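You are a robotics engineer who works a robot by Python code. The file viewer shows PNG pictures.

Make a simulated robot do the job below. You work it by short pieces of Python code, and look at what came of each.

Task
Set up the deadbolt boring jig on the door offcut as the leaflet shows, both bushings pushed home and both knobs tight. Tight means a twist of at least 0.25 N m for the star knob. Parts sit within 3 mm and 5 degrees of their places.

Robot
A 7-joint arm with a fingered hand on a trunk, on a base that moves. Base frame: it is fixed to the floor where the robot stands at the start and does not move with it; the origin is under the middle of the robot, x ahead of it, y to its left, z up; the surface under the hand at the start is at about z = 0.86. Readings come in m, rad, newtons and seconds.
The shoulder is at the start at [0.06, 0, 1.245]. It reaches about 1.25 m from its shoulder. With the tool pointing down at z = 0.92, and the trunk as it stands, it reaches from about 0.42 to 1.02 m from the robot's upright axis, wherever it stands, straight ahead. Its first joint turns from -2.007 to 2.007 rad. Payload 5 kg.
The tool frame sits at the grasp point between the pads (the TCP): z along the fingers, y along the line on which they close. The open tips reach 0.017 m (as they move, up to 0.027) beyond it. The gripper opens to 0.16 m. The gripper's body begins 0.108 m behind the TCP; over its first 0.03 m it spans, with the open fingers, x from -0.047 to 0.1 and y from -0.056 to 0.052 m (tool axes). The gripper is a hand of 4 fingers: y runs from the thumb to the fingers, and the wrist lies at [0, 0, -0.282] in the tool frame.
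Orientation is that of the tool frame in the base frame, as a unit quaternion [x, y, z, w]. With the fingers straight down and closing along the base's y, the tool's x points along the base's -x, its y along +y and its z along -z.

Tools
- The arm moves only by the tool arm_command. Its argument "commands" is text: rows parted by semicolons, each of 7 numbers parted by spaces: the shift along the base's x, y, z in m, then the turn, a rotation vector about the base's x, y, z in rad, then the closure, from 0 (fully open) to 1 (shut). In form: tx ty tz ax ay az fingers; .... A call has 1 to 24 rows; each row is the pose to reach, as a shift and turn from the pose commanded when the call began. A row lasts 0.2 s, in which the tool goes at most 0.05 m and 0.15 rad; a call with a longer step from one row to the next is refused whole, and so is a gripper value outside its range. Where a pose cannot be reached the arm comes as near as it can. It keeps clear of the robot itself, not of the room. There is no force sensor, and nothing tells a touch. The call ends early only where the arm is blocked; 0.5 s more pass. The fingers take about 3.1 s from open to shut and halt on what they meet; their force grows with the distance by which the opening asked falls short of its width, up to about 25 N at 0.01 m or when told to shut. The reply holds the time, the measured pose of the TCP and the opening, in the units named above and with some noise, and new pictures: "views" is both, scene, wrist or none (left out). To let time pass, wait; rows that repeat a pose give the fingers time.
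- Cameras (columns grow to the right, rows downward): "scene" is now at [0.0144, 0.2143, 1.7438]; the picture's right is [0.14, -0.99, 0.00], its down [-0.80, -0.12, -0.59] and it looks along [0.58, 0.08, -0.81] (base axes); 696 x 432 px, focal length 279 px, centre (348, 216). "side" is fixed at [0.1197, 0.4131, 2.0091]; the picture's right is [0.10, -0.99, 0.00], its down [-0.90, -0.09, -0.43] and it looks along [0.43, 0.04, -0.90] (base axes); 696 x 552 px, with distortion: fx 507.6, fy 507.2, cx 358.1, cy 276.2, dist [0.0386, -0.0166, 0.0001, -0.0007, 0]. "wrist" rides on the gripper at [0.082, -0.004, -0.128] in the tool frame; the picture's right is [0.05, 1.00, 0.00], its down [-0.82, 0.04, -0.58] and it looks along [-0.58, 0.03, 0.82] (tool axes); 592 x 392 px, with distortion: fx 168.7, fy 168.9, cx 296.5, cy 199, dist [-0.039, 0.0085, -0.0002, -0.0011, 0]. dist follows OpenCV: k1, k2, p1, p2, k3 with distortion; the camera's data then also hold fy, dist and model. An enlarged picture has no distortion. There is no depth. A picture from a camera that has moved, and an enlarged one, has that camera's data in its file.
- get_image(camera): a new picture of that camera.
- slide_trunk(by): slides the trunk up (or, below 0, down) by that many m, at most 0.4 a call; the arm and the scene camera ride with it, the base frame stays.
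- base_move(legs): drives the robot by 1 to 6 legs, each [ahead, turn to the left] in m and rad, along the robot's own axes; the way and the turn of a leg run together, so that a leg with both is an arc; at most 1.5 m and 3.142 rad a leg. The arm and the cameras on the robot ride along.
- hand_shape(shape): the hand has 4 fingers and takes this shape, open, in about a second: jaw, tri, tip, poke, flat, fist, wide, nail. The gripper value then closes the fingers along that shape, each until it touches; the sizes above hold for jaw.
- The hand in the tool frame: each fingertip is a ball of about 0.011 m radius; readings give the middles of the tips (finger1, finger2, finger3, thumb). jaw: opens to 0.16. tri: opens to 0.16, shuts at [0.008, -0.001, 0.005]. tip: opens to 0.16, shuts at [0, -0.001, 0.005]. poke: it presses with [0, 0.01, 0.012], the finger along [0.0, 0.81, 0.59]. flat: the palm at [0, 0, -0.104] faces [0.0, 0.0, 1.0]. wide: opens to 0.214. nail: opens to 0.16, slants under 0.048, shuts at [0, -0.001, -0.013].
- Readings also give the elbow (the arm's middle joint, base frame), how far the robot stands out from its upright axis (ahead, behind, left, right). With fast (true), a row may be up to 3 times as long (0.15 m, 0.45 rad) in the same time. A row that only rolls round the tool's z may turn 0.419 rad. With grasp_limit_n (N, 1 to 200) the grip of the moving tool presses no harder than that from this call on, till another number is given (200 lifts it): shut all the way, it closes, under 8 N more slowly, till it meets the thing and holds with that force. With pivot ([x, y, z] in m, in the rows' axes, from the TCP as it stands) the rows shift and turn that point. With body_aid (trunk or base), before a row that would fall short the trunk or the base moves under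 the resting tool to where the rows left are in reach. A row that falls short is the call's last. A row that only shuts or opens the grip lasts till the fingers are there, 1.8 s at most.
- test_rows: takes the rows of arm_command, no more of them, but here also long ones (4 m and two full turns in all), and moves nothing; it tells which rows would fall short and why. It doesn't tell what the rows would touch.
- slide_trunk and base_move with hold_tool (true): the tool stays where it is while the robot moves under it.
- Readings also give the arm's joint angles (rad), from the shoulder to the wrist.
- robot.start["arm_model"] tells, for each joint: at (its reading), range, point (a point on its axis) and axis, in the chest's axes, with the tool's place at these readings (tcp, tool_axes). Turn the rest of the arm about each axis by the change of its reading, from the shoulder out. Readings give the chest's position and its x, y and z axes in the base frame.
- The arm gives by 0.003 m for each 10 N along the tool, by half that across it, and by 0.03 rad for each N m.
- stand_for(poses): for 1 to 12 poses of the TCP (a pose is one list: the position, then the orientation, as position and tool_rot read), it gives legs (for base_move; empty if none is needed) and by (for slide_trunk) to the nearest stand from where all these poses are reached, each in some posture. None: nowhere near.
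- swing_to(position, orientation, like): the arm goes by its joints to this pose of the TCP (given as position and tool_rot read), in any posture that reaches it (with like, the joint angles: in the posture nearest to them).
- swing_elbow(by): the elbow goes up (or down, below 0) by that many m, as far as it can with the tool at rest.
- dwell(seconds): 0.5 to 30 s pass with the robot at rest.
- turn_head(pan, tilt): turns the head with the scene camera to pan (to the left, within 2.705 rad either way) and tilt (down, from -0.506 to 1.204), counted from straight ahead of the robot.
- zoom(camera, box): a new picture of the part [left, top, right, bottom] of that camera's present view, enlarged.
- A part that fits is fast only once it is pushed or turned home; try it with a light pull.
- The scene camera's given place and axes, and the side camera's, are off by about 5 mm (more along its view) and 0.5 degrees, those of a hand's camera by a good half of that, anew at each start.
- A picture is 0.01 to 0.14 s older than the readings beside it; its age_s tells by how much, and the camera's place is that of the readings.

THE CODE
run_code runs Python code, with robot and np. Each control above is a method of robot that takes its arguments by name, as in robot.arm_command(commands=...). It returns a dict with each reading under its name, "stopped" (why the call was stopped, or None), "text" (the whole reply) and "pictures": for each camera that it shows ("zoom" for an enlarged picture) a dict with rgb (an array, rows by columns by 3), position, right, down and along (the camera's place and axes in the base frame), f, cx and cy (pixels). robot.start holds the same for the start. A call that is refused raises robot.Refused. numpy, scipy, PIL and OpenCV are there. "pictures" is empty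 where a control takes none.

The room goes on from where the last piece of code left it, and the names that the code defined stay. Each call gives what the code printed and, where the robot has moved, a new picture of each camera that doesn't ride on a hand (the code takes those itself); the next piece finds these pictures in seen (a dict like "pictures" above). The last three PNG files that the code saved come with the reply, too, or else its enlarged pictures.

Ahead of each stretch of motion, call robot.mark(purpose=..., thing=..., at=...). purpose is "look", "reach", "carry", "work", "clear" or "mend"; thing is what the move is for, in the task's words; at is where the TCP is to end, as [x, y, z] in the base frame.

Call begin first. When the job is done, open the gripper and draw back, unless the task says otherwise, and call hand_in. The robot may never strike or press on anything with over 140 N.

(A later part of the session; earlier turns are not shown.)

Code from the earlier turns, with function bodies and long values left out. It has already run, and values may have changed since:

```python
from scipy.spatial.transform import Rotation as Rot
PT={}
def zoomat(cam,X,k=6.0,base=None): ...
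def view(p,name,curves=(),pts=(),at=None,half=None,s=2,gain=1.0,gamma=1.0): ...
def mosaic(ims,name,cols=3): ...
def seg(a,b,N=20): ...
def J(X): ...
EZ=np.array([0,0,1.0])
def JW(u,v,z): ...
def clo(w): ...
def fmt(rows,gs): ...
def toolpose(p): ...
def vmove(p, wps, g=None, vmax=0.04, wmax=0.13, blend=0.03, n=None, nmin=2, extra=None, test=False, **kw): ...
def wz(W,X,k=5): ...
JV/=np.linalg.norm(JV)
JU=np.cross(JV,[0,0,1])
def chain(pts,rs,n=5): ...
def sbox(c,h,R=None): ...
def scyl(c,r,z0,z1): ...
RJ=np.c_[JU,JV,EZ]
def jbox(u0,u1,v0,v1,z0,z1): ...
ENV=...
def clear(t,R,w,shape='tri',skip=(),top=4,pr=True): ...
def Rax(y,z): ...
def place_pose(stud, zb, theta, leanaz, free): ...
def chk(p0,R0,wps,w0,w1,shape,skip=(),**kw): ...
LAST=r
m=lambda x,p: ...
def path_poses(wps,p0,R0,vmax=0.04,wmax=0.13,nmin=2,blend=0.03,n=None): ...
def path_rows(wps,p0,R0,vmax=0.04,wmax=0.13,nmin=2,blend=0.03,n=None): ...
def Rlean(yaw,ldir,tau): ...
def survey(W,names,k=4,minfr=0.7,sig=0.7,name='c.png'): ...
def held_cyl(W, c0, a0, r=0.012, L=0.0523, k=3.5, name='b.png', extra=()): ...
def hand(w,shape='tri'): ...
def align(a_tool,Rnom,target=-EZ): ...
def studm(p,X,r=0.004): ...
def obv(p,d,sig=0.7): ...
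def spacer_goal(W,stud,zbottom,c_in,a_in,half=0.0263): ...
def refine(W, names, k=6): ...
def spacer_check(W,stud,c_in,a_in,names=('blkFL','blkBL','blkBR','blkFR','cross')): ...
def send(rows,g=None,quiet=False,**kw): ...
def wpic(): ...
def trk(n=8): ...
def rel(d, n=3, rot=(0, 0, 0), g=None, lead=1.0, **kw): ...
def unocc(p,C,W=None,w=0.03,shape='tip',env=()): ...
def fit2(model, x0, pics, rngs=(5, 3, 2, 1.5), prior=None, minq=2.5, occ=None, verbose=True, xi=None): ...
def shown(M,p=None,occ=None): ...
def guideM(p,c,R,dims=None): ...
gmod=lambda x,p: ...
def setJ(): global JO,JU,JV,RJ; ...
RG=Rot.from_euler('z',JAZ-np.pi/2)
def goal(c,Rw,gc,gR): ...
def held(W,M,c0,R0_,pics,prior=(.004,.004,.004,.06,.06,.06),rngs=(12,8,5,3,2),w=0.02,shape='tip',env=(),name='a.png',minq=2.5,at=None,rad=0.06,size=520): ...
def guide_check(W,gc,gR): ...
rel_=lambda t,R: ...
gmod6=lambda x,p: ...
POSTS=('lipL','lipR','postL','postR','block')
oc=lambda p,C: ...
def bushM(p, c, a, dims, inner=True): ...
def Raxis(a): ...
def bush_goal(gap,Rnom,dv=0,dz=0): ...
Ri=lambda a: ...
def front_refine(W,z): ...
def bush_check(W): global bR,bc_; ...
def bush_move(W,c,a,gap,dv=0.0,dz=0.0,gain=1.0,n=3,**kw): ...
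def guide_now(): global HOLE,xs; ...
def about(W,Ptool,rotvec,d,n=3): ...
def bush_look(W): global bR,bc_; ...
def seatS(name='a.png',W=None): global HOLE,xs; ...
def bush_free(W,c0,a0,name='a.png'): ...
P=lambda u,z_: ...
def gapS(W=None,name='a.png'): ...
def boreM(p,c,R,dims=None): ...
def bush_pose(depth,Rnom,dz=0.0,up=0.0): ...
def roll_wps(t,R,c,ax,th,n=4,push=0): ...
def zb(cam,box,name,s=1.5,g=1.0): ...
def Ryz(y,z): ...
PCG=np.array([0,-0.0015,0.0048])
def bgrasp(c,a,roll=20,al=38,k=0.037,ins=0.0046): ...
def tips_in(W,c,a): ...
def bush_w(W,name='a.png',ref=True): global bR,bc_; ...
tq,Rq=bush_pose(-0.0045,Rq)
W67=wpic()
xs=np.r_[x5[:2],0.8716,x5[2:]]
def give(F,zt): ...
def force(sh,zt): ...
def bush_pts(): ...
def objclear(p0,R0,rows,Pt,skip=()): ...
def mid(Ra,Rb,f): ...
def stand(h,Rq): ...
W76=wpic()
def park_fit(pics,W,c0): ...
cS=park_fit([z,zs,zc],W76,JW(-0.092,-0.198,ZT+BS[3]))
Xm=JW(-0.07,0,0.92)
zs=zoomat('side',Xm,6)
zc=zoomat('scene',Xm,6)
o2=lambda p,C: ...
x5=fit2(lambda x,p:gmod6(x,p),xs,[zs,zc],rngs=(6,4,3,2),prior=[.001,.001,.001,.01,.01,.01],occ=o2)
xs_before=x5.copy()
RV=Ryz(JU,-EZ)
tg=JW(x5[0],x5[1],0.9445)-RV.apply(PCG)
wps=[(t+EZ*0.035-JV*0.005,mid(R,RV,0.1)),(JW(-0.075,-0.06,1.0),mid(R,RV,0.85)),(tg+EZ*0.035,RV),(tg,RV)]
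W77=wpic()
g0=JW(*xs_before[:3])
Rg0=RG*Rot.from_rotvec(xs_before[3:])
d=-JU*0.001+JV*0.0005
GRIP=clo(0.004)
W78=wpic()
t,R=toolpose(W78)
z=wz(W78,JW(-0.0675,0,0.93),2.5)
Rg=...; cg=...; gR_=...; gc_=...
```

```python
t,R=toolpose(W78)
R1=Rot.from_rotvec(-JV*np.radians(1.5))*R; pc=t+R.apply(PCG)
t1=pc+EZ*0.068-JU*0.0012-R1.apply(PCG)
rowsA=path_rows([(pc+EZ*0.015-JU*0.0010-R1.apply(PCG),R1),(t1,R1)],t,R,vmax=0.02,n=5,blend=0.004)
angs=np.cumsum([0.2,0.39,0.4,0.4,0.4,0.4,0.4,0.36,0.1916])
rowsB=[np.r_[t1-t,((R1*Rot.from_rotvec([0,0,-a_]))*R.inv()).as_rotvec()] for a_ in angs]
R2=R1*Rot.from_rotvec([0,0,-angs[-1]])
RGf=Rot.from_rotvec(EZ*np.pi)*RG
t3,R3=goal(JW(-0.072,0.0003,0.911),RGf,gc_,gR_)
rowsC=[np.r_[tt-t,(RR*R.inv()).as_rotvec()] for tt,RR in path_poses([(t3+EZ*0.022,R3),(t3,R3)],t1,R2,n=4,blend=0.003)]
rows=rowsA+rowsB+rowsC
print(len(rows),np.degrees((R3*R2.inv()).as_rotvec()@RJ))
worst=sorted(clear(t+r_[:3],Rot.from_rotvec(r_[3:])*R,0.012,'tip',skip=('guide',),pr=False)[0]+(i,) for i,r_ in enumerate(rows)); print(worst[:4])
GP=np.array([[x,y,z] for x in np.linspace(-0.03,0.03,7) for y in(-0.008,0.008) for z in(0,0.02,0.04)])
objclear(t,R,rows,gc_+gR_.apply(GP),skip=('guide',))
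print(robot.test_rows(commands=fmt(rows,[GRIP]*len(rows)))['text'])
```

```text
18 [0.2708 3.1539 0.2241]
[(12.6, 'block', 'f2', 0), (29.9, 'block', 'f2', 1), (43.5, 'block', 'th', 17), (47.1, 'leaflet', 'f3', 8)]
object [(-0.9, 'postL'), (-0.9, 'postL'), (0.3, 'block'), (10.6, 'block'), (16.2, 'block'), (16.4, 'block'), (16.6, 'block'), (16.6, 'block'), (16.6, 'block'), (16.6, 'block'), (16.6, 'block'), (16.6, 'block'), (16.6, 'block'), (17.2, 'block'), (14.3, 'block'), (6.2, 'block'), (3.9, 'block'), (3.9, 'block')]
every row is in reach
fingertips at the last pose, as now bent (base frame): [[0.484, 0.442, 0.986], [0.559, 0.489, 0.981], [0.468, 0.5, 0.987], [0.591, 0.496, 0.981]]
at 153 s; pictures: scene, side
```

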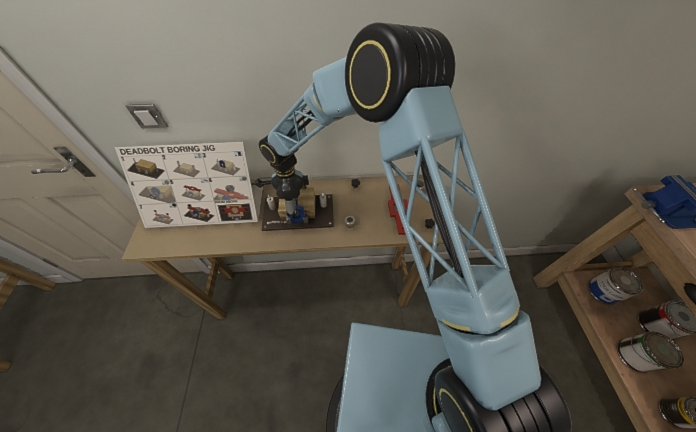

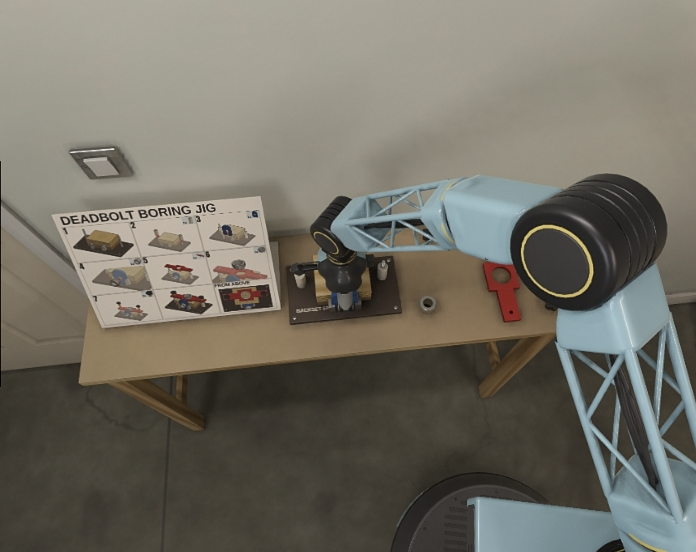

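```python
t3,R3=goal(JW(-0.0732,0.0003,0.914),RGf,gc_,gR_)
rowsC=[np.r_[tt-t,(RR*R.inv()).as_rotvec()] for tt,RR in path_poses([(t3+EZ*0.02,R3),(t3,R3)],t1,R2,n=4,blend=0.003)]
rows=rowsA+rowsB+rowsC
robot.mark(purpose='mend',thing='edge guide',at=[float(x) for x in t3-EZ*0.04])
r=send(rows,[GRIP]*len(rows))
W79=wpic()
def guide_w(W,name='a.png'):
    global gc_,gR_
    t,R=toolpose(W); Xg=t+R.apply(gc_+gR_.apply([0,0,0.04]))
    z=wz(W,Xg,2.2); zs=zoomat('side',Xg,6); zc=zoomat('scene',Xg,6)
    gc_,gR_,cg,Rg=held(W,guideM,gc_,gR_,[z,zs,zc],prior=(.003,.003,.003,.03,.03,.02),w=0.016,env=POSTS+('block',),at=Xg,size=620,name=name)
    print('bottom',J(cg),'rot',np.degrees((Rg*RGf.inv()).as_rotvec()@RJ)); return cg,Rg
cg,Rg=guide_w(W79)
```

```text
{'t': 156.8, 'stopped': None, 'position': [0.5727, 0.4937, 0.9895], 'tool_rot': [0.779, -0.627, -0.014, 0.01], 'opening': 0.0116, 'joint angles': [-0.108, 1.049, 1.026, 1.642, -0.972, 1.068, -1.922]}
tips [[0.03, 0.0951, 0.0048], [-0.0007, 0.0154, 0.0058], [-0.0299, 0.1019, 0.0024], [-0.0001, -0.0173, 0.0038]] chest [-0.0004, 0.0009, 1.2441]
fit [-0.0006  0.0022 -0.0025  0.0083 -0.0006  0.0063] n [167, 0, 44] med 0.35
bottom [-0.0748  0.0045  0.9104] rot [ 0.4127 -0.2504  0.582 ]
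at 157 s; pictures: scene, side, a.png
```

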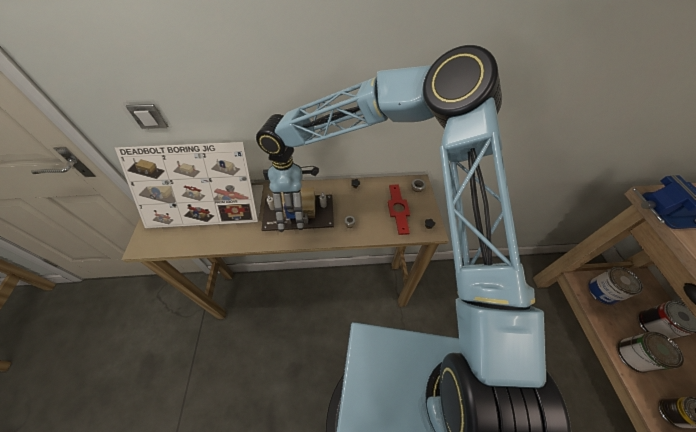

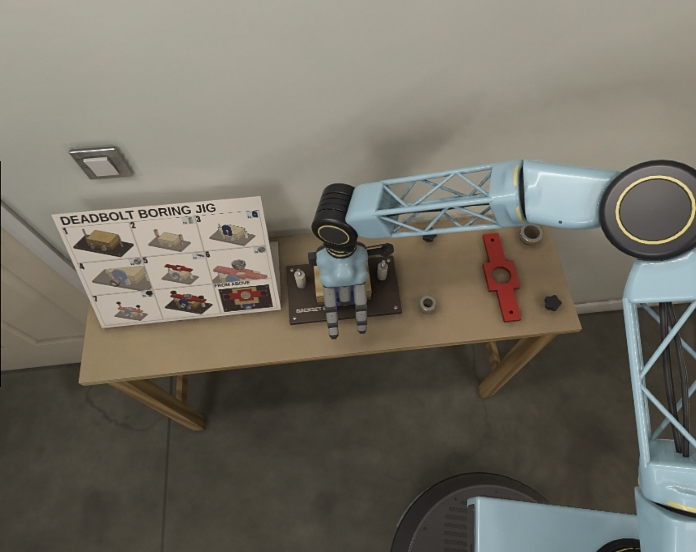

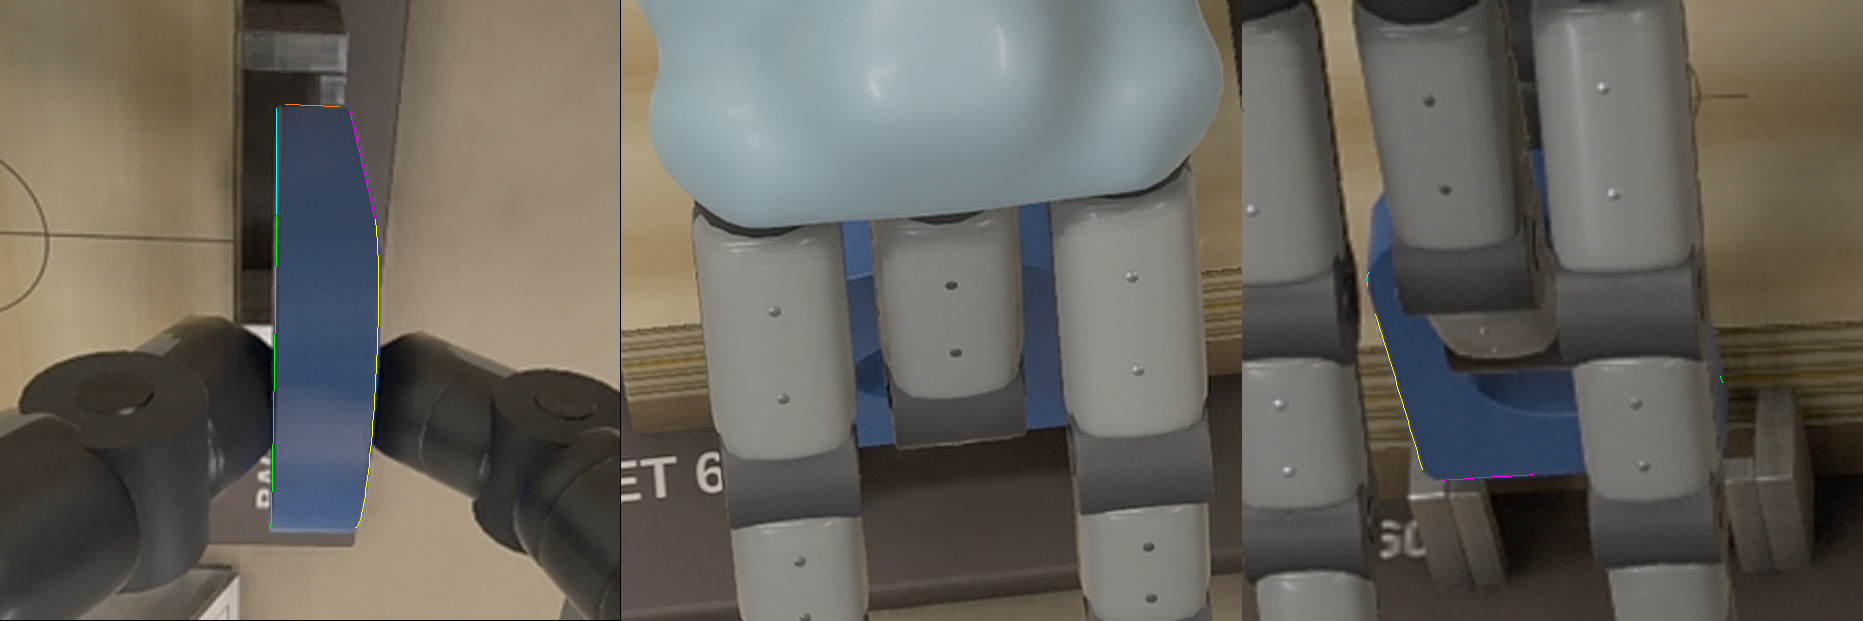

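```python
for k,v in PT.items(): print(k,np.round(J(v),4))
```

```text
blkBL [0.0496 0.0647 0.925 ]
blkBR [ 0.0495 -0.0644  0.9249]
blkFL [-0.0594  0.0649  0.9249]
blkFR [-0.0595 -0.0644  0.9249]
bushL [ 0.0738 -0.4932  0.8877]
bushS [-0.0204 -0.2388  0.8952]
cross [-0.      0.      0.9252]
hole1 [ 0.0701 -0.3945  0.8722]
hole2 [-0.1299 -0.394   0.8721]
mid [-0.0594  0.      0.925 ]
pLbo [-0.0607  0.0382  0.9052]
pLfo [-0.0826  0.038   0.9051]
pLli [-0.0776  0.0241  0.9051]
pRbo [-0.0609 -0.0382  0.9052]
pRfo [-0.0827 -0.0382  0.9051]
pRli [-0.0774 -0.0241  0.9051]
scrBR [ 0.0421 -0.1219  0.8729]
scrFL [-0.0869  0.122   0.8729]
scrFR [-0.087  -0.1219  0.8729]
sp1 [-0.0406 -0.3061  0.9134]
sp2 [-0.0567 -0.507   0.913 ]
studL [0.     0.1    0.9509]
studR [ 0.     -0.1     0.9509]
tabBR [ 0.1492 -0.5543  0.8598]
tabFR [-0.1851 -0.5545  0.8598]
holeC [-0.0299 -0.3942  0.8722]
sp1_old [ 0.0087 -0.3126  0.913 ]
knob1 [ 0.0974 -0.2346  0.8892]
knob2 [-0.1231 -0.4929  0.8913]
at 157 s; pictures: none, as the robot has not moved
```

```python
refine(W79,['cross','blkFR','blkBR','scrFR','scrBR'])
def guide_w(W,name='a.png'):
    global gc_,gR_
    t,R=toolpose(W); Xg=t+R.apply(gc_+gR_.apply([0,0,0.04]))
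    z=wz(W,JW(-0.068,-0.012,0.915),2.2); zc=zoomat('scene',Xg,6)
    gc_,gR_,cg,Rg=held(W,guideM,gc_,gR_,[z,zc],prior=(.003,.003,.003,.03,.03,.02),w=0.016,env=POSTS+('block',),name=None)
    print('bottom',J(cg),'rot',np.degrees((Rg*RGf.inv()).as_rotvec()@RJ),gc_)
    S=[np.array([JW(u,s*v,0.9051) for u,v in ((-0.0607,0.0382),(-0.0826,0.0382),(-0.0826,0.0241),(-0.0775,0.0241),(-0.0775,0.031),(-0.0607,0.031),(-0.0607,0.0382))]) for s in(-1,1)]+[seg(JW(-0.0595,-0.0645,0.925),JW(-0.0595,0.0645,0.925),10)]
    occ=lambda p,C:unocc(p,C,W,0.016,'tip',POSTS+('block',))
    mosaic([view(z,None,S+shown(guideM(z,cg,Rg),z,occ),at=JW(-0.068,-0.012,0.915),half=150,s=2.7,gamma=0.6),view(zc,None,S+shown(guideM(zc,cg,Rg),zc,occ),at=JW(-0.068,0,0.915),half=130,s=3.1,gamma=0.6)],name,2)
    return cg,Rg
cg,Rg=guide_w(W79)
```

```text
wrist cross fr 1.00 d mm [0.95 0.74] 
  wrist blkFR fr 1.00 d mm [0.98 0.65] 
  wrist blkBR fr 0.84 d mm [1.14 0.74] 
Traceback (most recent call last):
  File "code40", line 8, in refine
    n0=len(OBS); survey(W,names,k=k,sig=0.5,name=None); O=[o for o in OBS if o[1].get('stop')==W['stop']]
                 ~~~~~~^^^^^^^^^^^^^^^^^^^^^^^^^^^^^^^
  File "code33", line 9, in survey
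    autoob(z,[n],minfr=minfr,rngs=(3.0*pm,2*pm,1*pm,0.5*pm,2),sig=sig)
    ~~~~~~^^^^^^^^^^^^^^^^^^^^^^^^^^^^^^^^^^^^^^^^^^^^^^^^^^^^^^^^^^^^
  File "code16", line 36, in autoob
    r=locate(p,n,rngs)
  File "code18", line 7, in locate
    base=[C-X for C in feat(n,X)]; k=np.zeros(len(base))
                       ~~~~^^^^^
TypeError: 'NoneType' object is not iterable
at 157 s; pictures: 706_zoom.png, 707_zoom.png, 708_zoom.png
```

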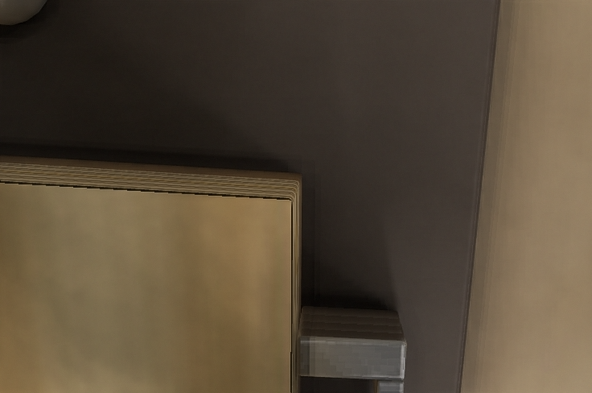

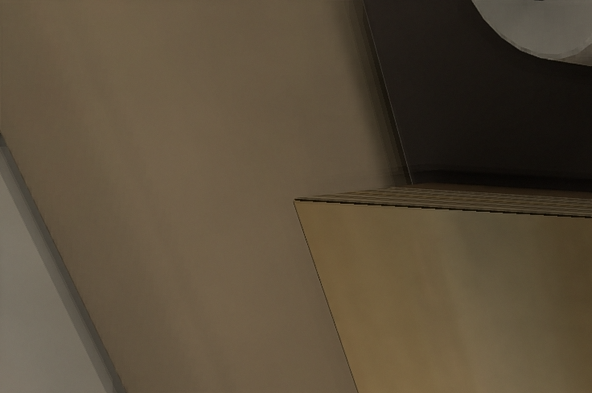

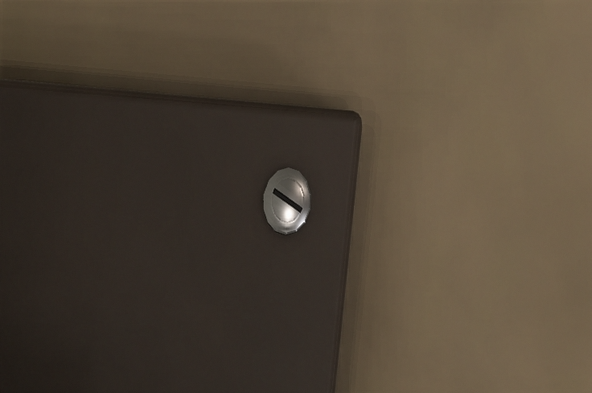

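```python
refine(W79,['cross','blkFR','blkBR'])
def guide_w(W,name='a.png'):
    global gc_,gR_
    t,R=toolpose(W); Xg=t+R.apply(gc_+gR_.apply([0,0,0.04]))
    z=wz(W,JW(-0.068,-0.012,0.915),2.2); zc=zoomat('scene',Xg,6)
    gc_,gR_,cg,Rg=held(W,guideM,gc_,gR_,[z,zc],prior=(.003,.003,.003,.03,.03,.02),w=0.016,env=POSTS+('block',),name=None)
    print('bottom',J(cg),'rot',np.degrees((Rg*RGf.inv()).as_rotvec()@RJ),gc_)
    S=[np.array([JW(u,s*v,0.9051) for u,v in ((-0.0607,0.0382),(-0.0826,0.0382),(-0.0826,0.0241),(-0.0775,0.0241),(-0.0775,0.031),(-0.0607,0.031),(-0.0607,0.0382))]) for s in(-1,1)]+[seg(JW(-0.0595,-0.0645,0.925),JW(-0.0595,0.0645,0.925),10)]
    occ=lambda p,C:unocc(p,C,W,0.016,'tip',POSTS+('block',))
    mosaic([view(z,None,S+shown(guideM(z,cg,Rg),z,occ),at=JW(-0.068,-0.012,0.915),half=150,s=2.7,gamma=0.6),view(zc,None,S+shown(guideM(zc,cg,Rg),zc,occ),at=JW(-0.068,0,0.915),half=130,s=3.1,gamma=0.6)],name,2)
    return cg,Rg
cg,Rg=guide_w(W79)
```

```text
wrist cross fr 1.00 d mm [0.95 0.74] 
  wrist blkFR fr 1.00 d mm [0.98 0.65] 
  wrist blkBR fr 0.82 d mm [1.15 0.74] 
stop 78 [-0.8  -0.59 -0.19 -0.18  0.9  -0.43] cost 0.7
fit [ 0.0002 -0.      0.0012 -0.0032 -0.0016 -0.005 ] n [162, 51] med 0.19
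bottom [-0.0757  0.004   0.9114] rot [ 0.2135 -0.2494  0.2693] [-0.0013 -0.0041  0.0767]
at 157 s; pictures: a.png
```

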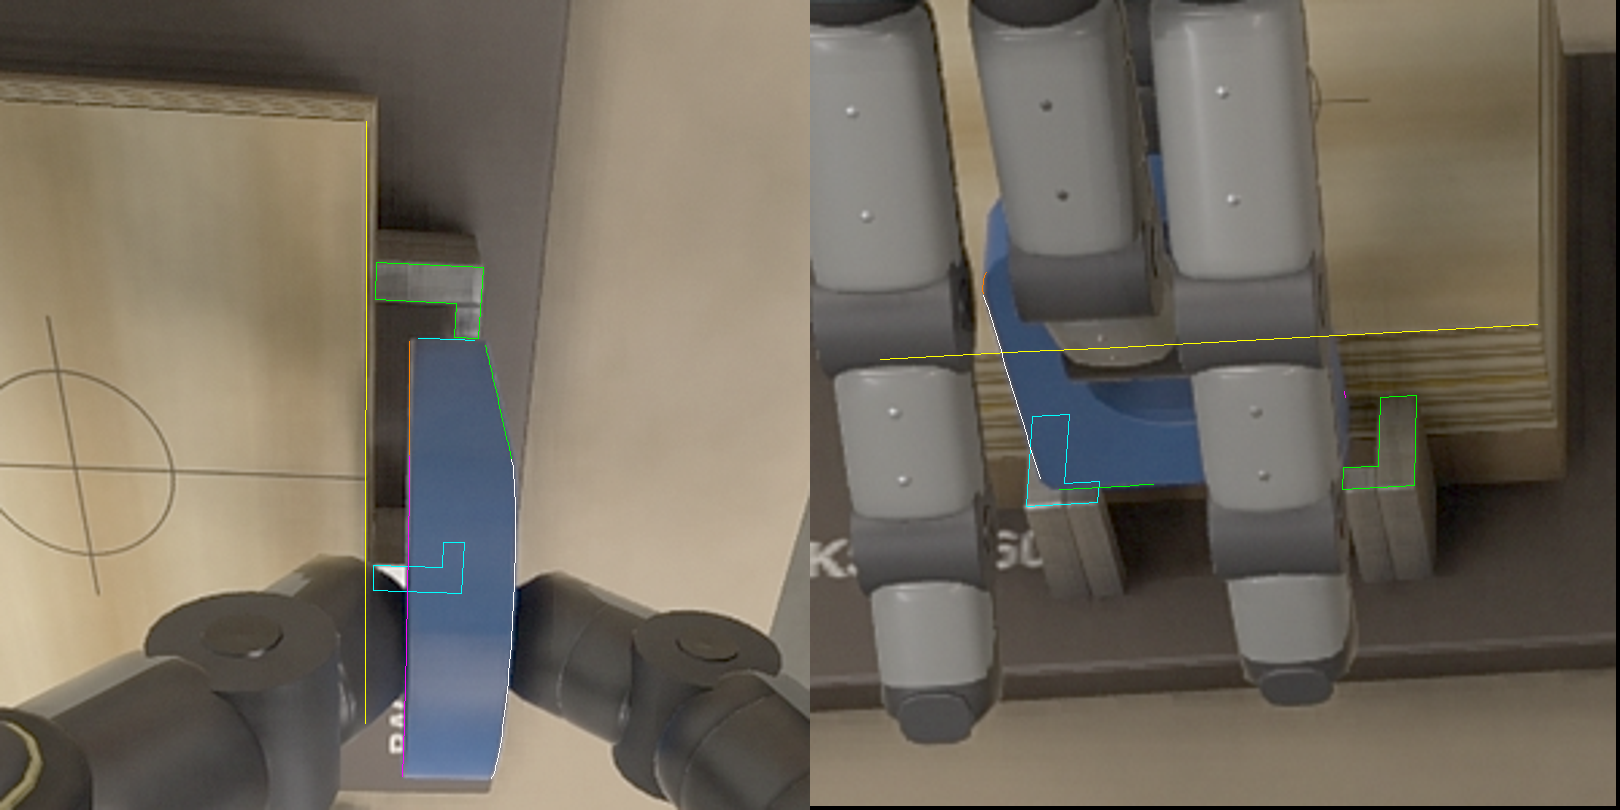

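```python
r=rel(JU*0.0073-JV*0.0037-EZ*0.003,n=3)
W80=wpic(); refine(W80,['cross','blkFR','blkBR']); cg,Rg=guide_w(W80)
```

```text
{'t': 157.7, 'stopped': None, 'position': [0.5788, 0.49, 0.9871], 'tool_rot': [0.779, -0.627, -0.014, 0.01], 'opening': 0.0116, 'joint angles': [-0.105, 1.056, 1.021, 1.634, -0.974, 1.068, -1.932]}
tips [[0.03, 0.0951, 0.0048], [-0.0007, 0.0154, 0.0058], [-0.0299, 0.1019, 0.0024], [-0.0001, -0.0173, 0.0038]] chest [-0.0007, 0.0009, 1.2441]
  wrist cross fr 1.00 d mm [-0.52  0.83] 
  wrist blkFR fr 1.00 d mm [-0.61  0.61] 
  wrist blkBR fr 0.92 d mm [-0.25  0.66] 
stop 79 [ 0.57 -0.46 -0.59 -0.32 -0.13 -0.06] cost 0.6
fit [-0.0001  0.      0.0002  0.0011  0.0021  0.0004] n [166, 45] med 0.24
bottom [-0.0703 -0.0003  0.9091] rot [ 0.2258 -0.1133  0.24  ] [-0.0013 -0.004   0.0765]
at 158 s; pictures: scene, side, a.png
```

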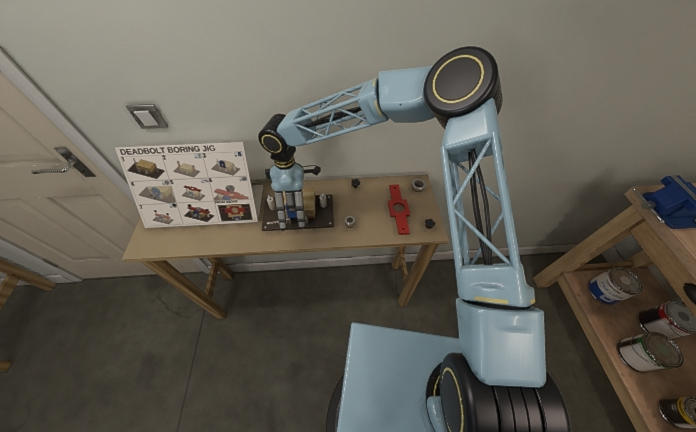

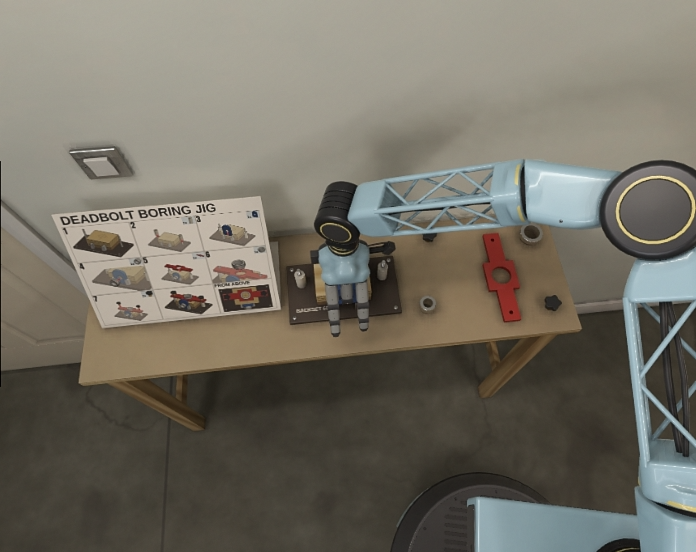

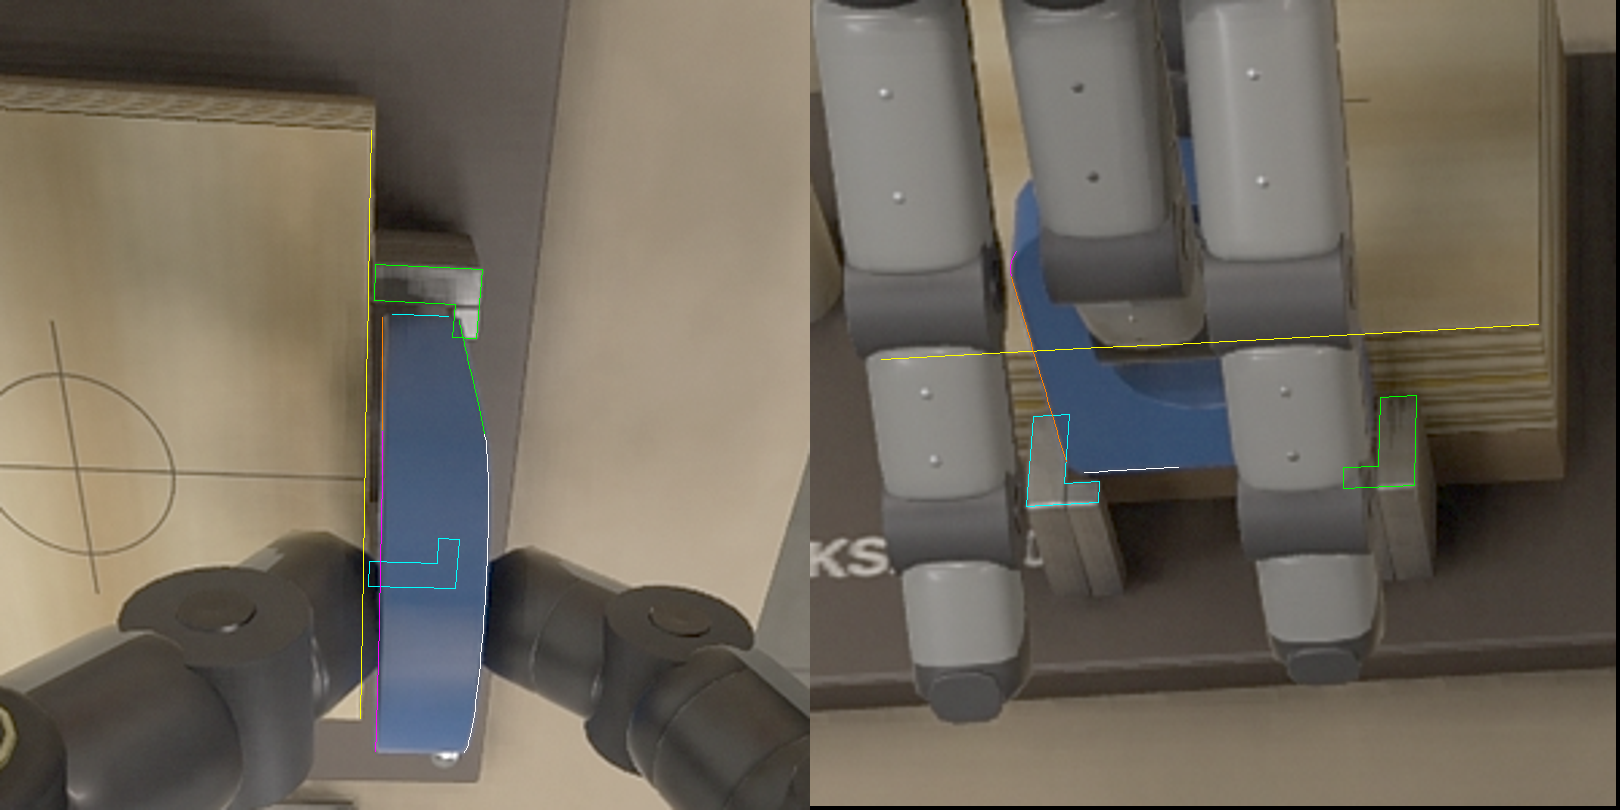

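```python
dl=JU*0.0025+JV*0.0002
r=send([np.r_[dl-EZ*0.0005,0,0,0],np.r_[dl-EZ*0.0015,0,0,0],np.r_[dl-EZ*0.005,0,0,0],np.r_[dl-EZ*0.008,0,0,0]],[GRIP]*4)
W81=wpic(); refine(W81,['cross','blkFR','blkBR']); cg,Rg=guide_w(W81)
```

```text
{'t': 158.9, 'stopped': None, 'position': [0.5835, 0.49, 0.98], 'tool_rot': [0.779, -0.627, -0.014, 0.011], 'opening': 0.0116, 'joint angles': [-0.108, 1.066, 1.014, 1.625, -0.977, 1.063, -1.937]}
tips [[0.03, 0.0951, 0.0048], [-0.0007, 0.0154, 0.0058], [-0.0299, 0.1019, 0.0024], [-0.0001, -0.0173, 0.0038]] chest [-0.0006, 0.001, 1.2441]
  wrist cross fr 1.00 d mm [0.6  1.52] 
  wrist blkFR fr 1.00 d mm [0.36 1.06] 
  wrist blkBR fr 0.90 d mm [0.98 1.14] 
stop 80 [-0.31 -0.79 -0.96 -0.76  0.43  0.27] cost 1.0
fit [-0.0014 -0.0001  0.0007 -0.006   0.018  -0.0025] n [149, 48] med 0.39
bottom [-0.0683 -0.0002  0.9028] rot [0.2691 0.9932 0.0725] [-0.0016 -0.0026  0.0758]
at 159 s; pictures: scene, side, a.png
```

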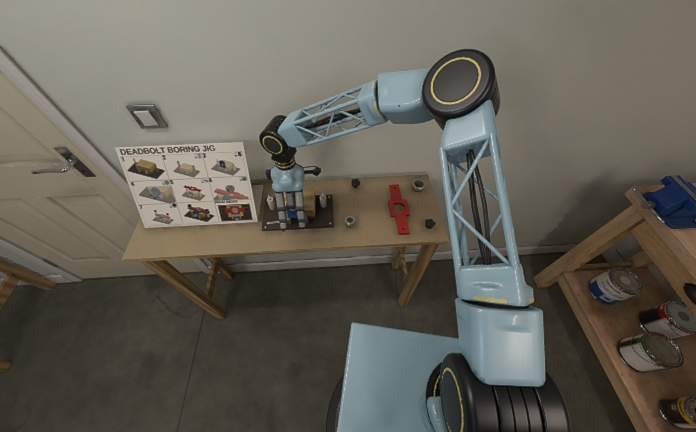

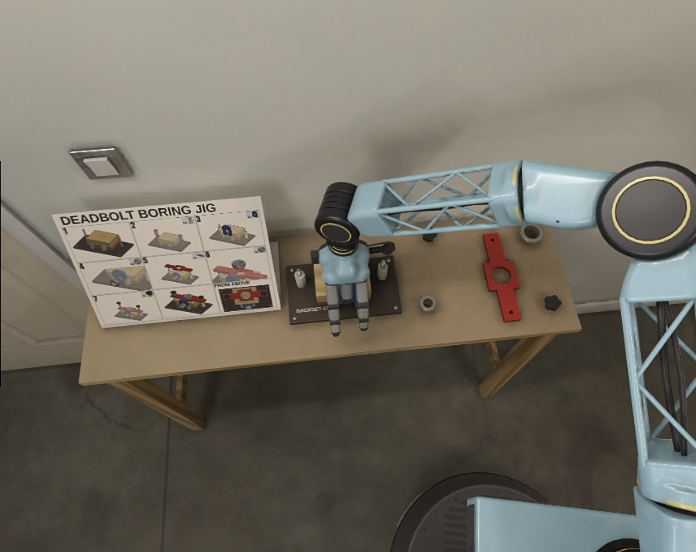

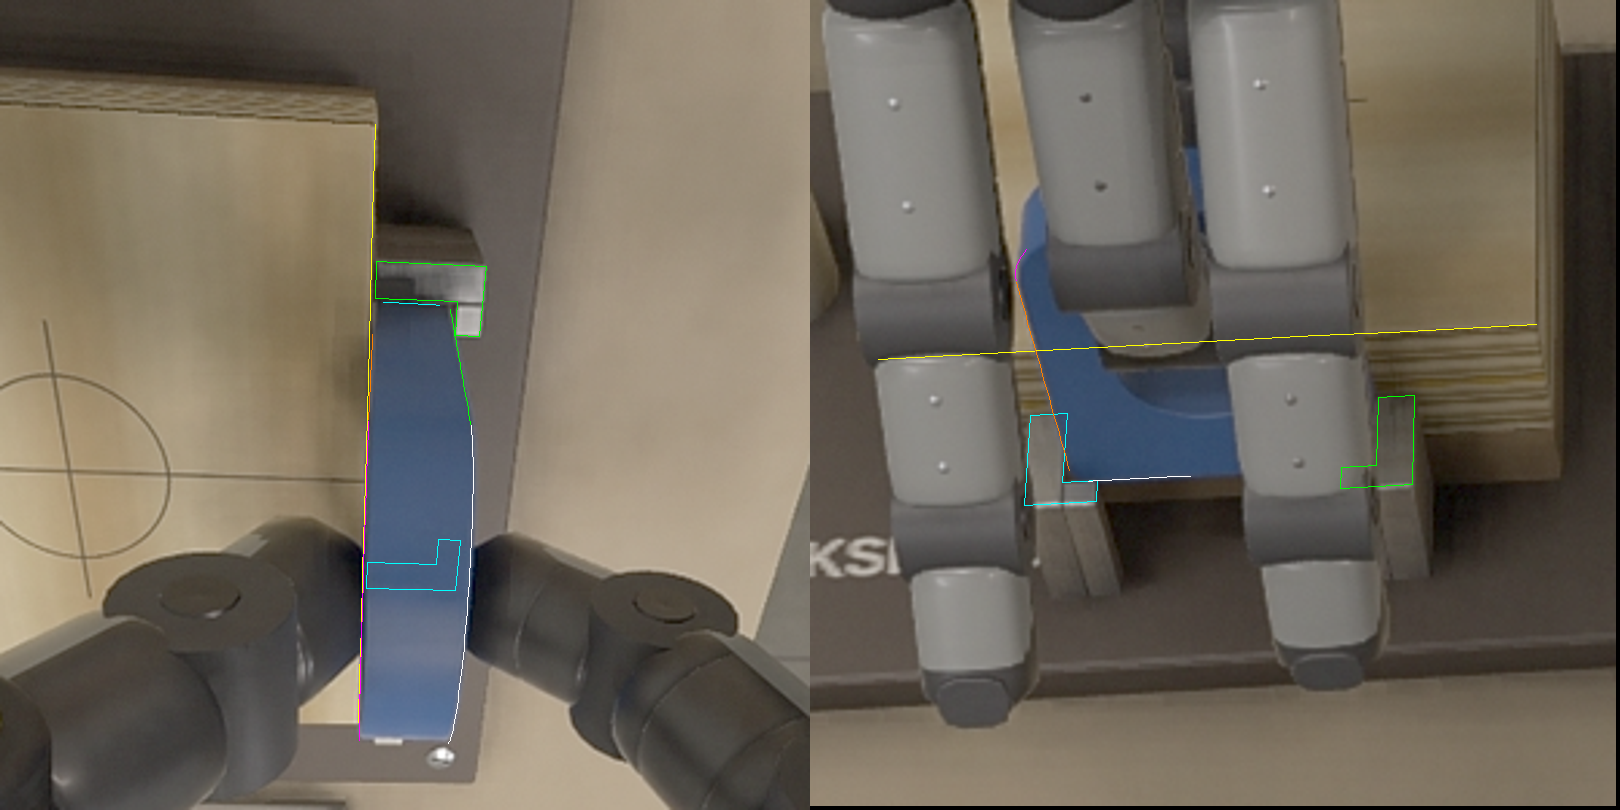

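```python
p_a=np.array(LAST['position']); d1=-JU*0.0011+JV*0.0002-EZ*0.0325
r=rel(d1,n=5,lead=3)
print('moved',(np.array(LAST['position'])-p_a)@RJ)
W82=wpic(); refine(W82,['cross','blkFR','blkBR']); cg,Rg=guide_w(W82)
```

```text
{'t': 160.1, 'stopped': None, 'position': [0.5811, 0.4897, 0.9493], 'tool_rot': [0.779, -0.627, -0.014, 0.01], 'opening': 0.0116, 'joint angles': [-0.12, 1.103, 0.991, 1.628, -1.018, 1.031, -1.915]}
tips [[0.03, 0.0951, 0.0048], [-0.0007, 0.0154, 0.0058], [-0.0299, 0.1019, 0.0024], [-0.0001, -0.0173, 0.0038]] chest [-0.0007, -0.0002, 1.2457]
moved [-0.0024  0.0002 -0.0307]
  wrist cross fr 0.88 d mm [-0.94  1.75] 
  wrist blkFR fr 1.00 d mm [-0.93  1.81] 
  wrist blkBR fr 0.86 d mm [-0.67  1.79] 
stop 81 [ 0.91 -1.69 -0.26 -0.16  0.01  0.12] cost 2.4
fit [ 0.0024 -0.0014 -0.0007 -0.027  -0.0355 -0.0052] n [117, 31] med 0.34
bottom [-0.0678 -0.0011  0.8713] rot [-1.7308 -0.7003 -0.2714] [ 0.0003 -0.0047  0.0765]
at 160 s; pictures: scene, side, a.png
```

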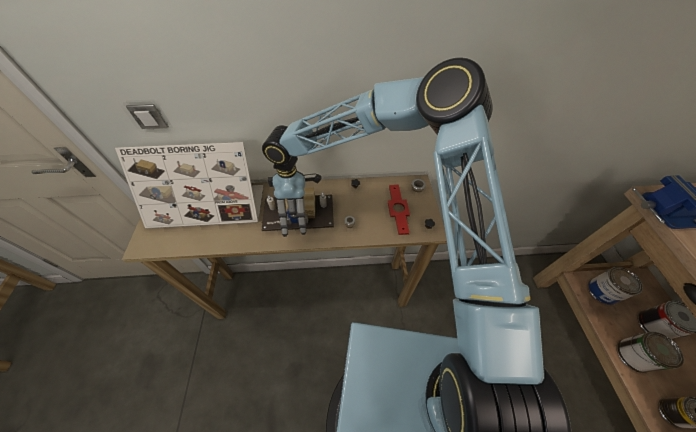

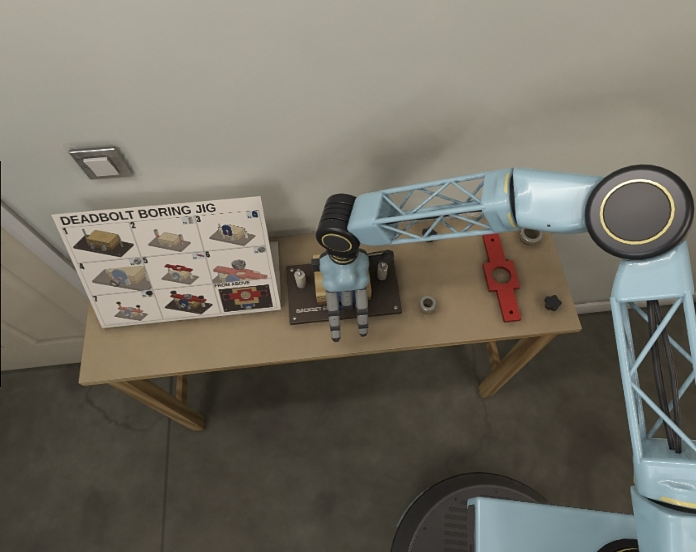

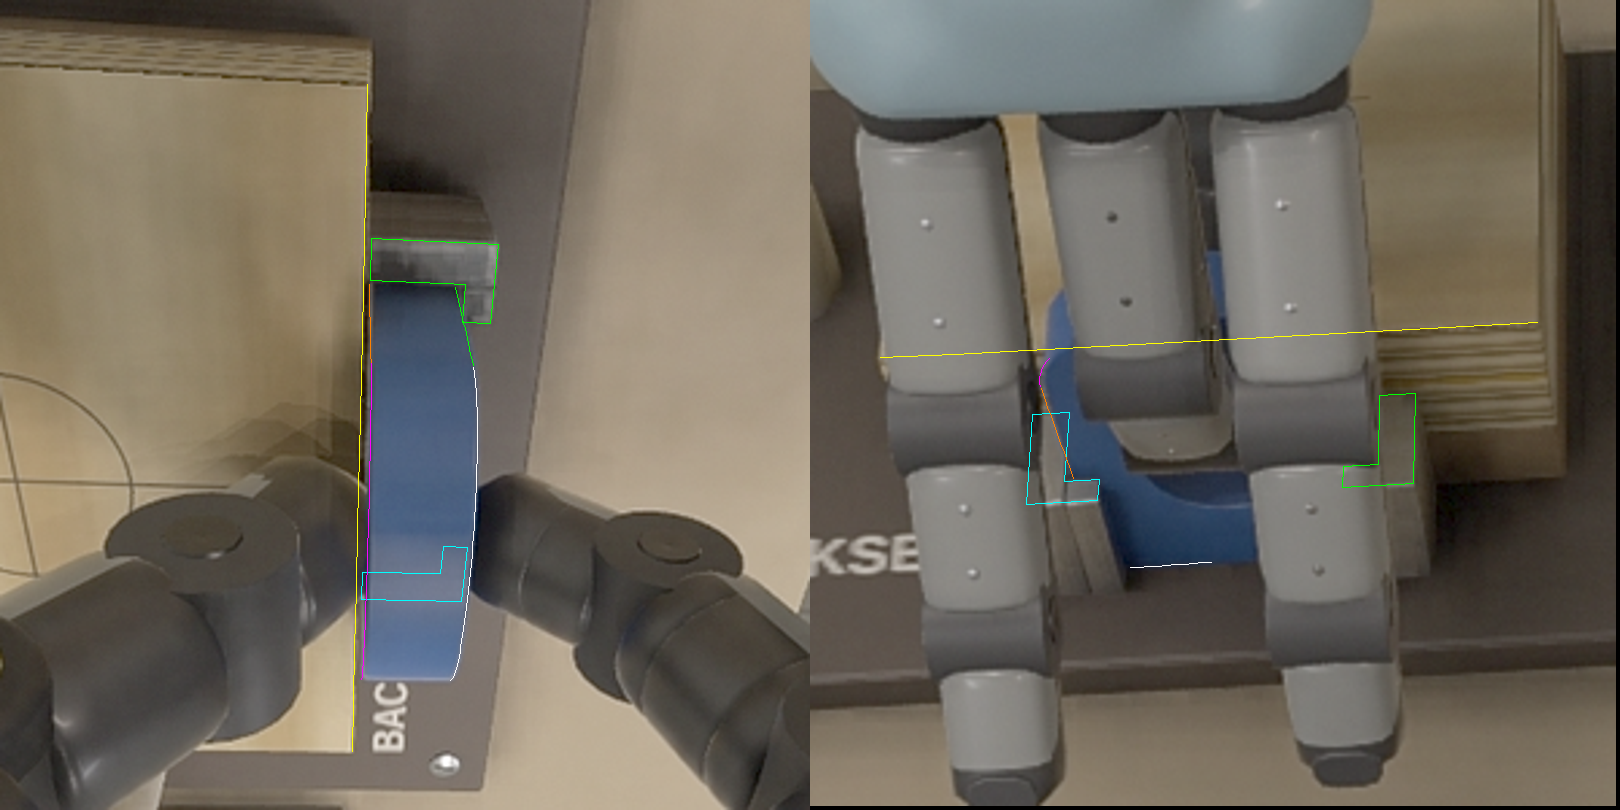

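```python
t,R=toolpose(W82)
def pick(yv,lean,k=0.03,ins=0.0042):
    yv=yv/np.linalg.norm(yv); xh=np.cross(yv,-EZ); l=np.radians(lean)
    Rp=Ryz(yv-k*EZ,xh*np.sin(l)-EZ*np.cos(l)); return cS-EZ*ins-Rp.apply(PCG),Rp
for yv in (-JU,-JU-0.25*JV,JU):
    tp,Rp=pick(yv,45); print(np.round(Rp.as_matrix().T@RJ,2)); clear(tp,Rp,0.054,'tip',skip=('bushS',),top=5)
tp,Rp=pick(-JU-0.25*JV,45)
wps=[(t+EZ*0.035,R),(JW(-0.09,-0.15,0.985),mid(R,Rp,0.55)),(tp+EZ*0.03,Rp),(tp+EZ*0.008,Rp)]
rows=chk(t,R,wps,0.036,0.054,'tip',blend=0.015,vmax=0.035)
Rins=Rq*Rot.identity(); tins,Rins=toolpose(W67)
rows2=rows+[np.r_[JW(-0.13,-0.12,0.95)-t,(mid(Rp,Rins,0.5)*R.inv()).as_rotvec()],np.r_[tins-t,(Rins*R.inv()).as_rotvec()]]
print(robot.test_rows(commands=fmt(rows2,[GRIP]*len(rows2)))['text'], np.degrees((Rins*Rp.inv()).magnitude()))
```

```text
[[-0.02 -0.71  0.71]
 [-1.    0.   -0.03]
 [ 0.02 -0.71 -0.71]]
[(-5.0, 'table', 'f3'), (8.3, 'guide', 'back'), (17.8, 'table', 'f2'), (20.2, 'table', 'th'), (22.8, 'block', 'palm')]
[[ 0.15 -0.69  0.71]
 [-0.97 -0.24 -0.03]
 [ 0.19 -0.68 -0.71]]
[(-5.0, 'table', 'f3'), (17.8, 'table', 'f2'), (20.2, 'table', 'th'), (24.0, 'guide', 'palm'), (29.3, 'block', 'palm')]
[[ 0.02  0.71  0.71]
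 [ 1.   -0.   -0.03]
 [-0.02  0.71 -0.71]]
[(-5.0, 'table', 'f3'), (17.8, 'table', 'f2'), (20.2, 'table', 'th'), (33.4, 'knob1', 'f3'), (37.4, 'table', 'f1')]
11 rows; least clearance [(3.0, 'table', 'f3', 10), (6.3, 'bushS', 'th', 9), (13.0, 'block', 'th', 0)]
every row is in reach
fingertips at the last pose, as now bent (base frame): [[0.504, 0.558, 0.957], [0.54, 0.494, 0.914], [0.552, 0.543, 0.991], [0.544, 0.47, 0.892]] 155.87451744402875
at 160 s; pictures: scene, side
```

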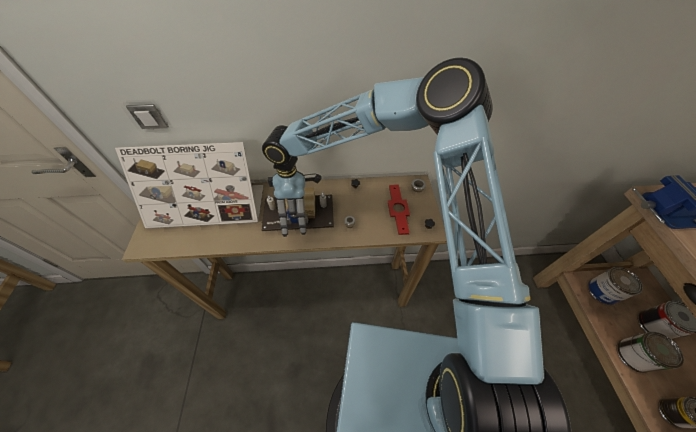

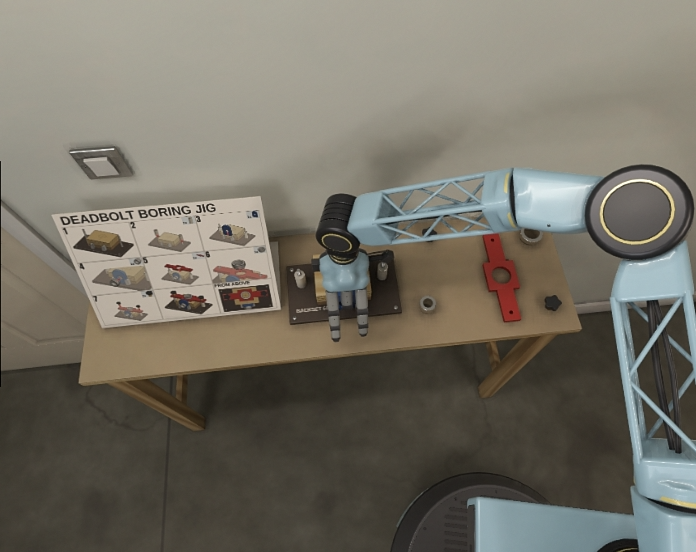

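```python
r=send([np.r_[0,0,-0.003,0,0,0],np.r_[0,0,-0.005,0,0,0],np.r_[0,0,-0.002,0,0,0],np.r_[0,0,0.001,0,0,0],np.r_[0,0,0.001,0,0,0]],[GRIP]*4+[clo(0.034)])
W83=wpic(); t,R=toolpose(W83)
tp,Rp=pick(JU,40,k=0.0,ins=0.0036)
rowsA=[np.r_[0,0,0.008,0,0,0],np.r_[0,0,0.028,0,0,0]]
tA=t+EZ*0.028; tB=JW(-0.092,-0.175,0.965)
angs=np.cumsum([0.2,0.39,0.41,0.41,0.41,0.41,0.41,0.40]); ss=[0.03,0.12,0.26,0.42,0.58,0.74,0.88,1.0]
rowsB=[np.r_[tA+(tB-tA)*s_+EZ*0.03*np.sin(np.pi*s_**0.5)-t,((R*Rot.from_rotvec([0,0,a_]))*R.inv()).as_rotvec()] for a_,s_ in zip(angs,ss)]
RB=R*Rot.from_rotvec([0,0,angs[-1]])
rowsC=[np.r_[tt-t,(RR*R.inv()).as_rotvec()] for tt,RR in path_poses([(tp+EZ*0.028,Rp),(tp+EZ*0.012,Rp)],tB,RB,n=8,blend=0.006)]
rows=rowsA+rowsB+rowsC
worst=sorted(clear(t+r_[:3],Rot.from_rotvec(r_[3:])*R,0.034 if i<2 else 0.054,'tip',pr=False)[0]+(i,) for i,r_ in enumerate(rows)); print(worst[:5])
print(robot.test_rows(commands=fmt(rows,[GRIP]*len(rows)))['text'])
```

```text
{'t': 162.4, 'stopped': None, 'position': [0.5818, 0.4901, 0.9454], 'tool_rot': [0.779, -0.627, -0.014, 0.011], 'opening': 0.0349, 'joint angles': [-0.12, 1.105, 0.988, 1.627, -1.018, 1.03, -1.918]}
tips [[0.0299, 0.1227, -0.0121], [0.0, 0.0281, 0.0077], [-0.0299, 0.1227, -0.0135], [0.0004, -0.0298, 0.004]] chest [-0.0004, 0.0001, 1.2456]
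[(6.3, 'bushS', 'th', 16), (6.3, 'bushS', 'th', 17), (7.6, 'guide', 'th', 0), (9.6, 'guide', 'f1', 7), (11.1, 'guide', 'th', 1)]
every row is in reach
fingertips at the last pose, as now bent (base frame): [[0.718, 0.335, 0.936], [0.628, 0.304, 0.902], [0.729, 0.289, 0.899], [0.572, 0.29, 0.904]]
at 162 s; pictures: scene, side
```

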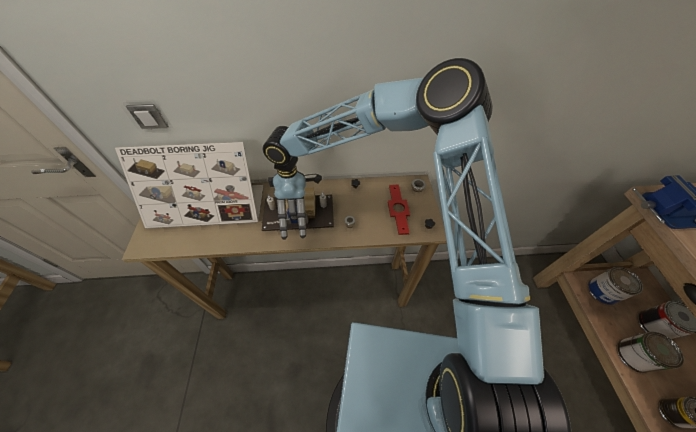

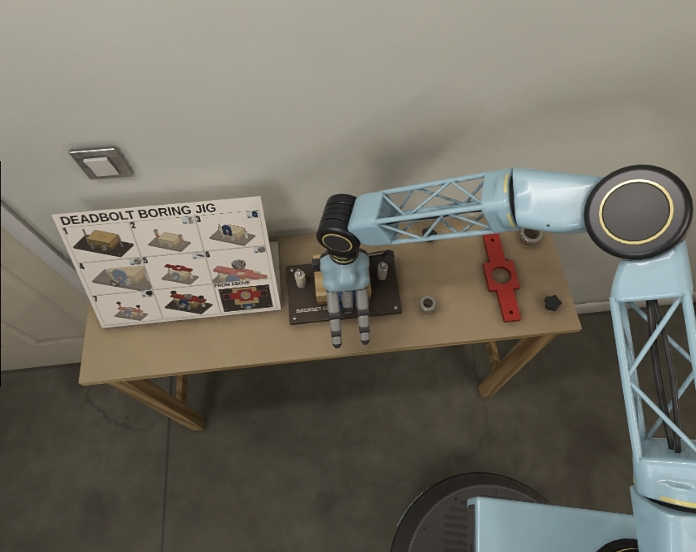

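```python
tB=JW(-0.092,-0.175,0.975); rowsA=[np.r_[0,0,0.009,0,0,0],np.r_[0,0,0.032,0,0,0]]; tA=t+EZ*0.032
rowsB=[np.r_[tA+(tB-tA)*s_+EZ*0.03*np.sin(np.pi*s_**0.5)-t,((R*Rot.from_rotvec([0,0,a_]))*R.inv()).as_rotvec()] for a_,s_ in zip(angs,ss)]
rowsC=[np.r_[tt-t,(RR*R.inv()).as_rotvec()] for tt,RR in path_poses([(tp+EZ*0.032,Rp),(tp+EZ*0.02,Rp)],tB,RB,n=8,blend=0.006)]
rows=rowsA+rowsB+rowsC
worst=sorted(clear(t+r_[:3],Rot.from_rotvec(r_[3:])*R,0.034 if i<2 else 0.054,'tip',pr=False)[0]+(i,) for i,r_ in enumerate(rows)); print(worst[:5])
zs=zoomat('side',cS,6); zc=zoomat('scene',cS,6); cS=park_fit([zs,zc],W83,cS)
robot.mark(purpose='reach',thing='small bushing',at=[float(x) for x in tp])
try:
    r=send(rows,[clo(0.034)]*2+[clo(0.054)]*(len(rows)-2))
    W84=wpic(); z=wz(W84,cS,3); zs=zoomat('side',cS,6); zc=zoomat('scene',cS,6)
    cS=park_fit([zs,zc],W84,cS); cw=park_fit([z],W84,cS); t,R=toolpose(W84); print('to go',(cw-EZ*0.0036-t-R.apply(PCG))@RJ)
except robot.Refused as e: print('refused',e)
```

```text
[(6.3, 'bushS', 'th', 17), (7.6, 'guide', 'th', 0), (13.3, 'bushS', 'f2', 16), (13.4, 'guide', 'th', 1), (17.0, 'guide', 'f1', 7)]
fit [0.0002 0.0001] n [102, 178] med 0.16
bushing top [-0.0931 -0.1959  0.8952]
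refused row 3 steps farther than a row can; nothing moved
at 162 s; pictures: scene, side, a.png
```

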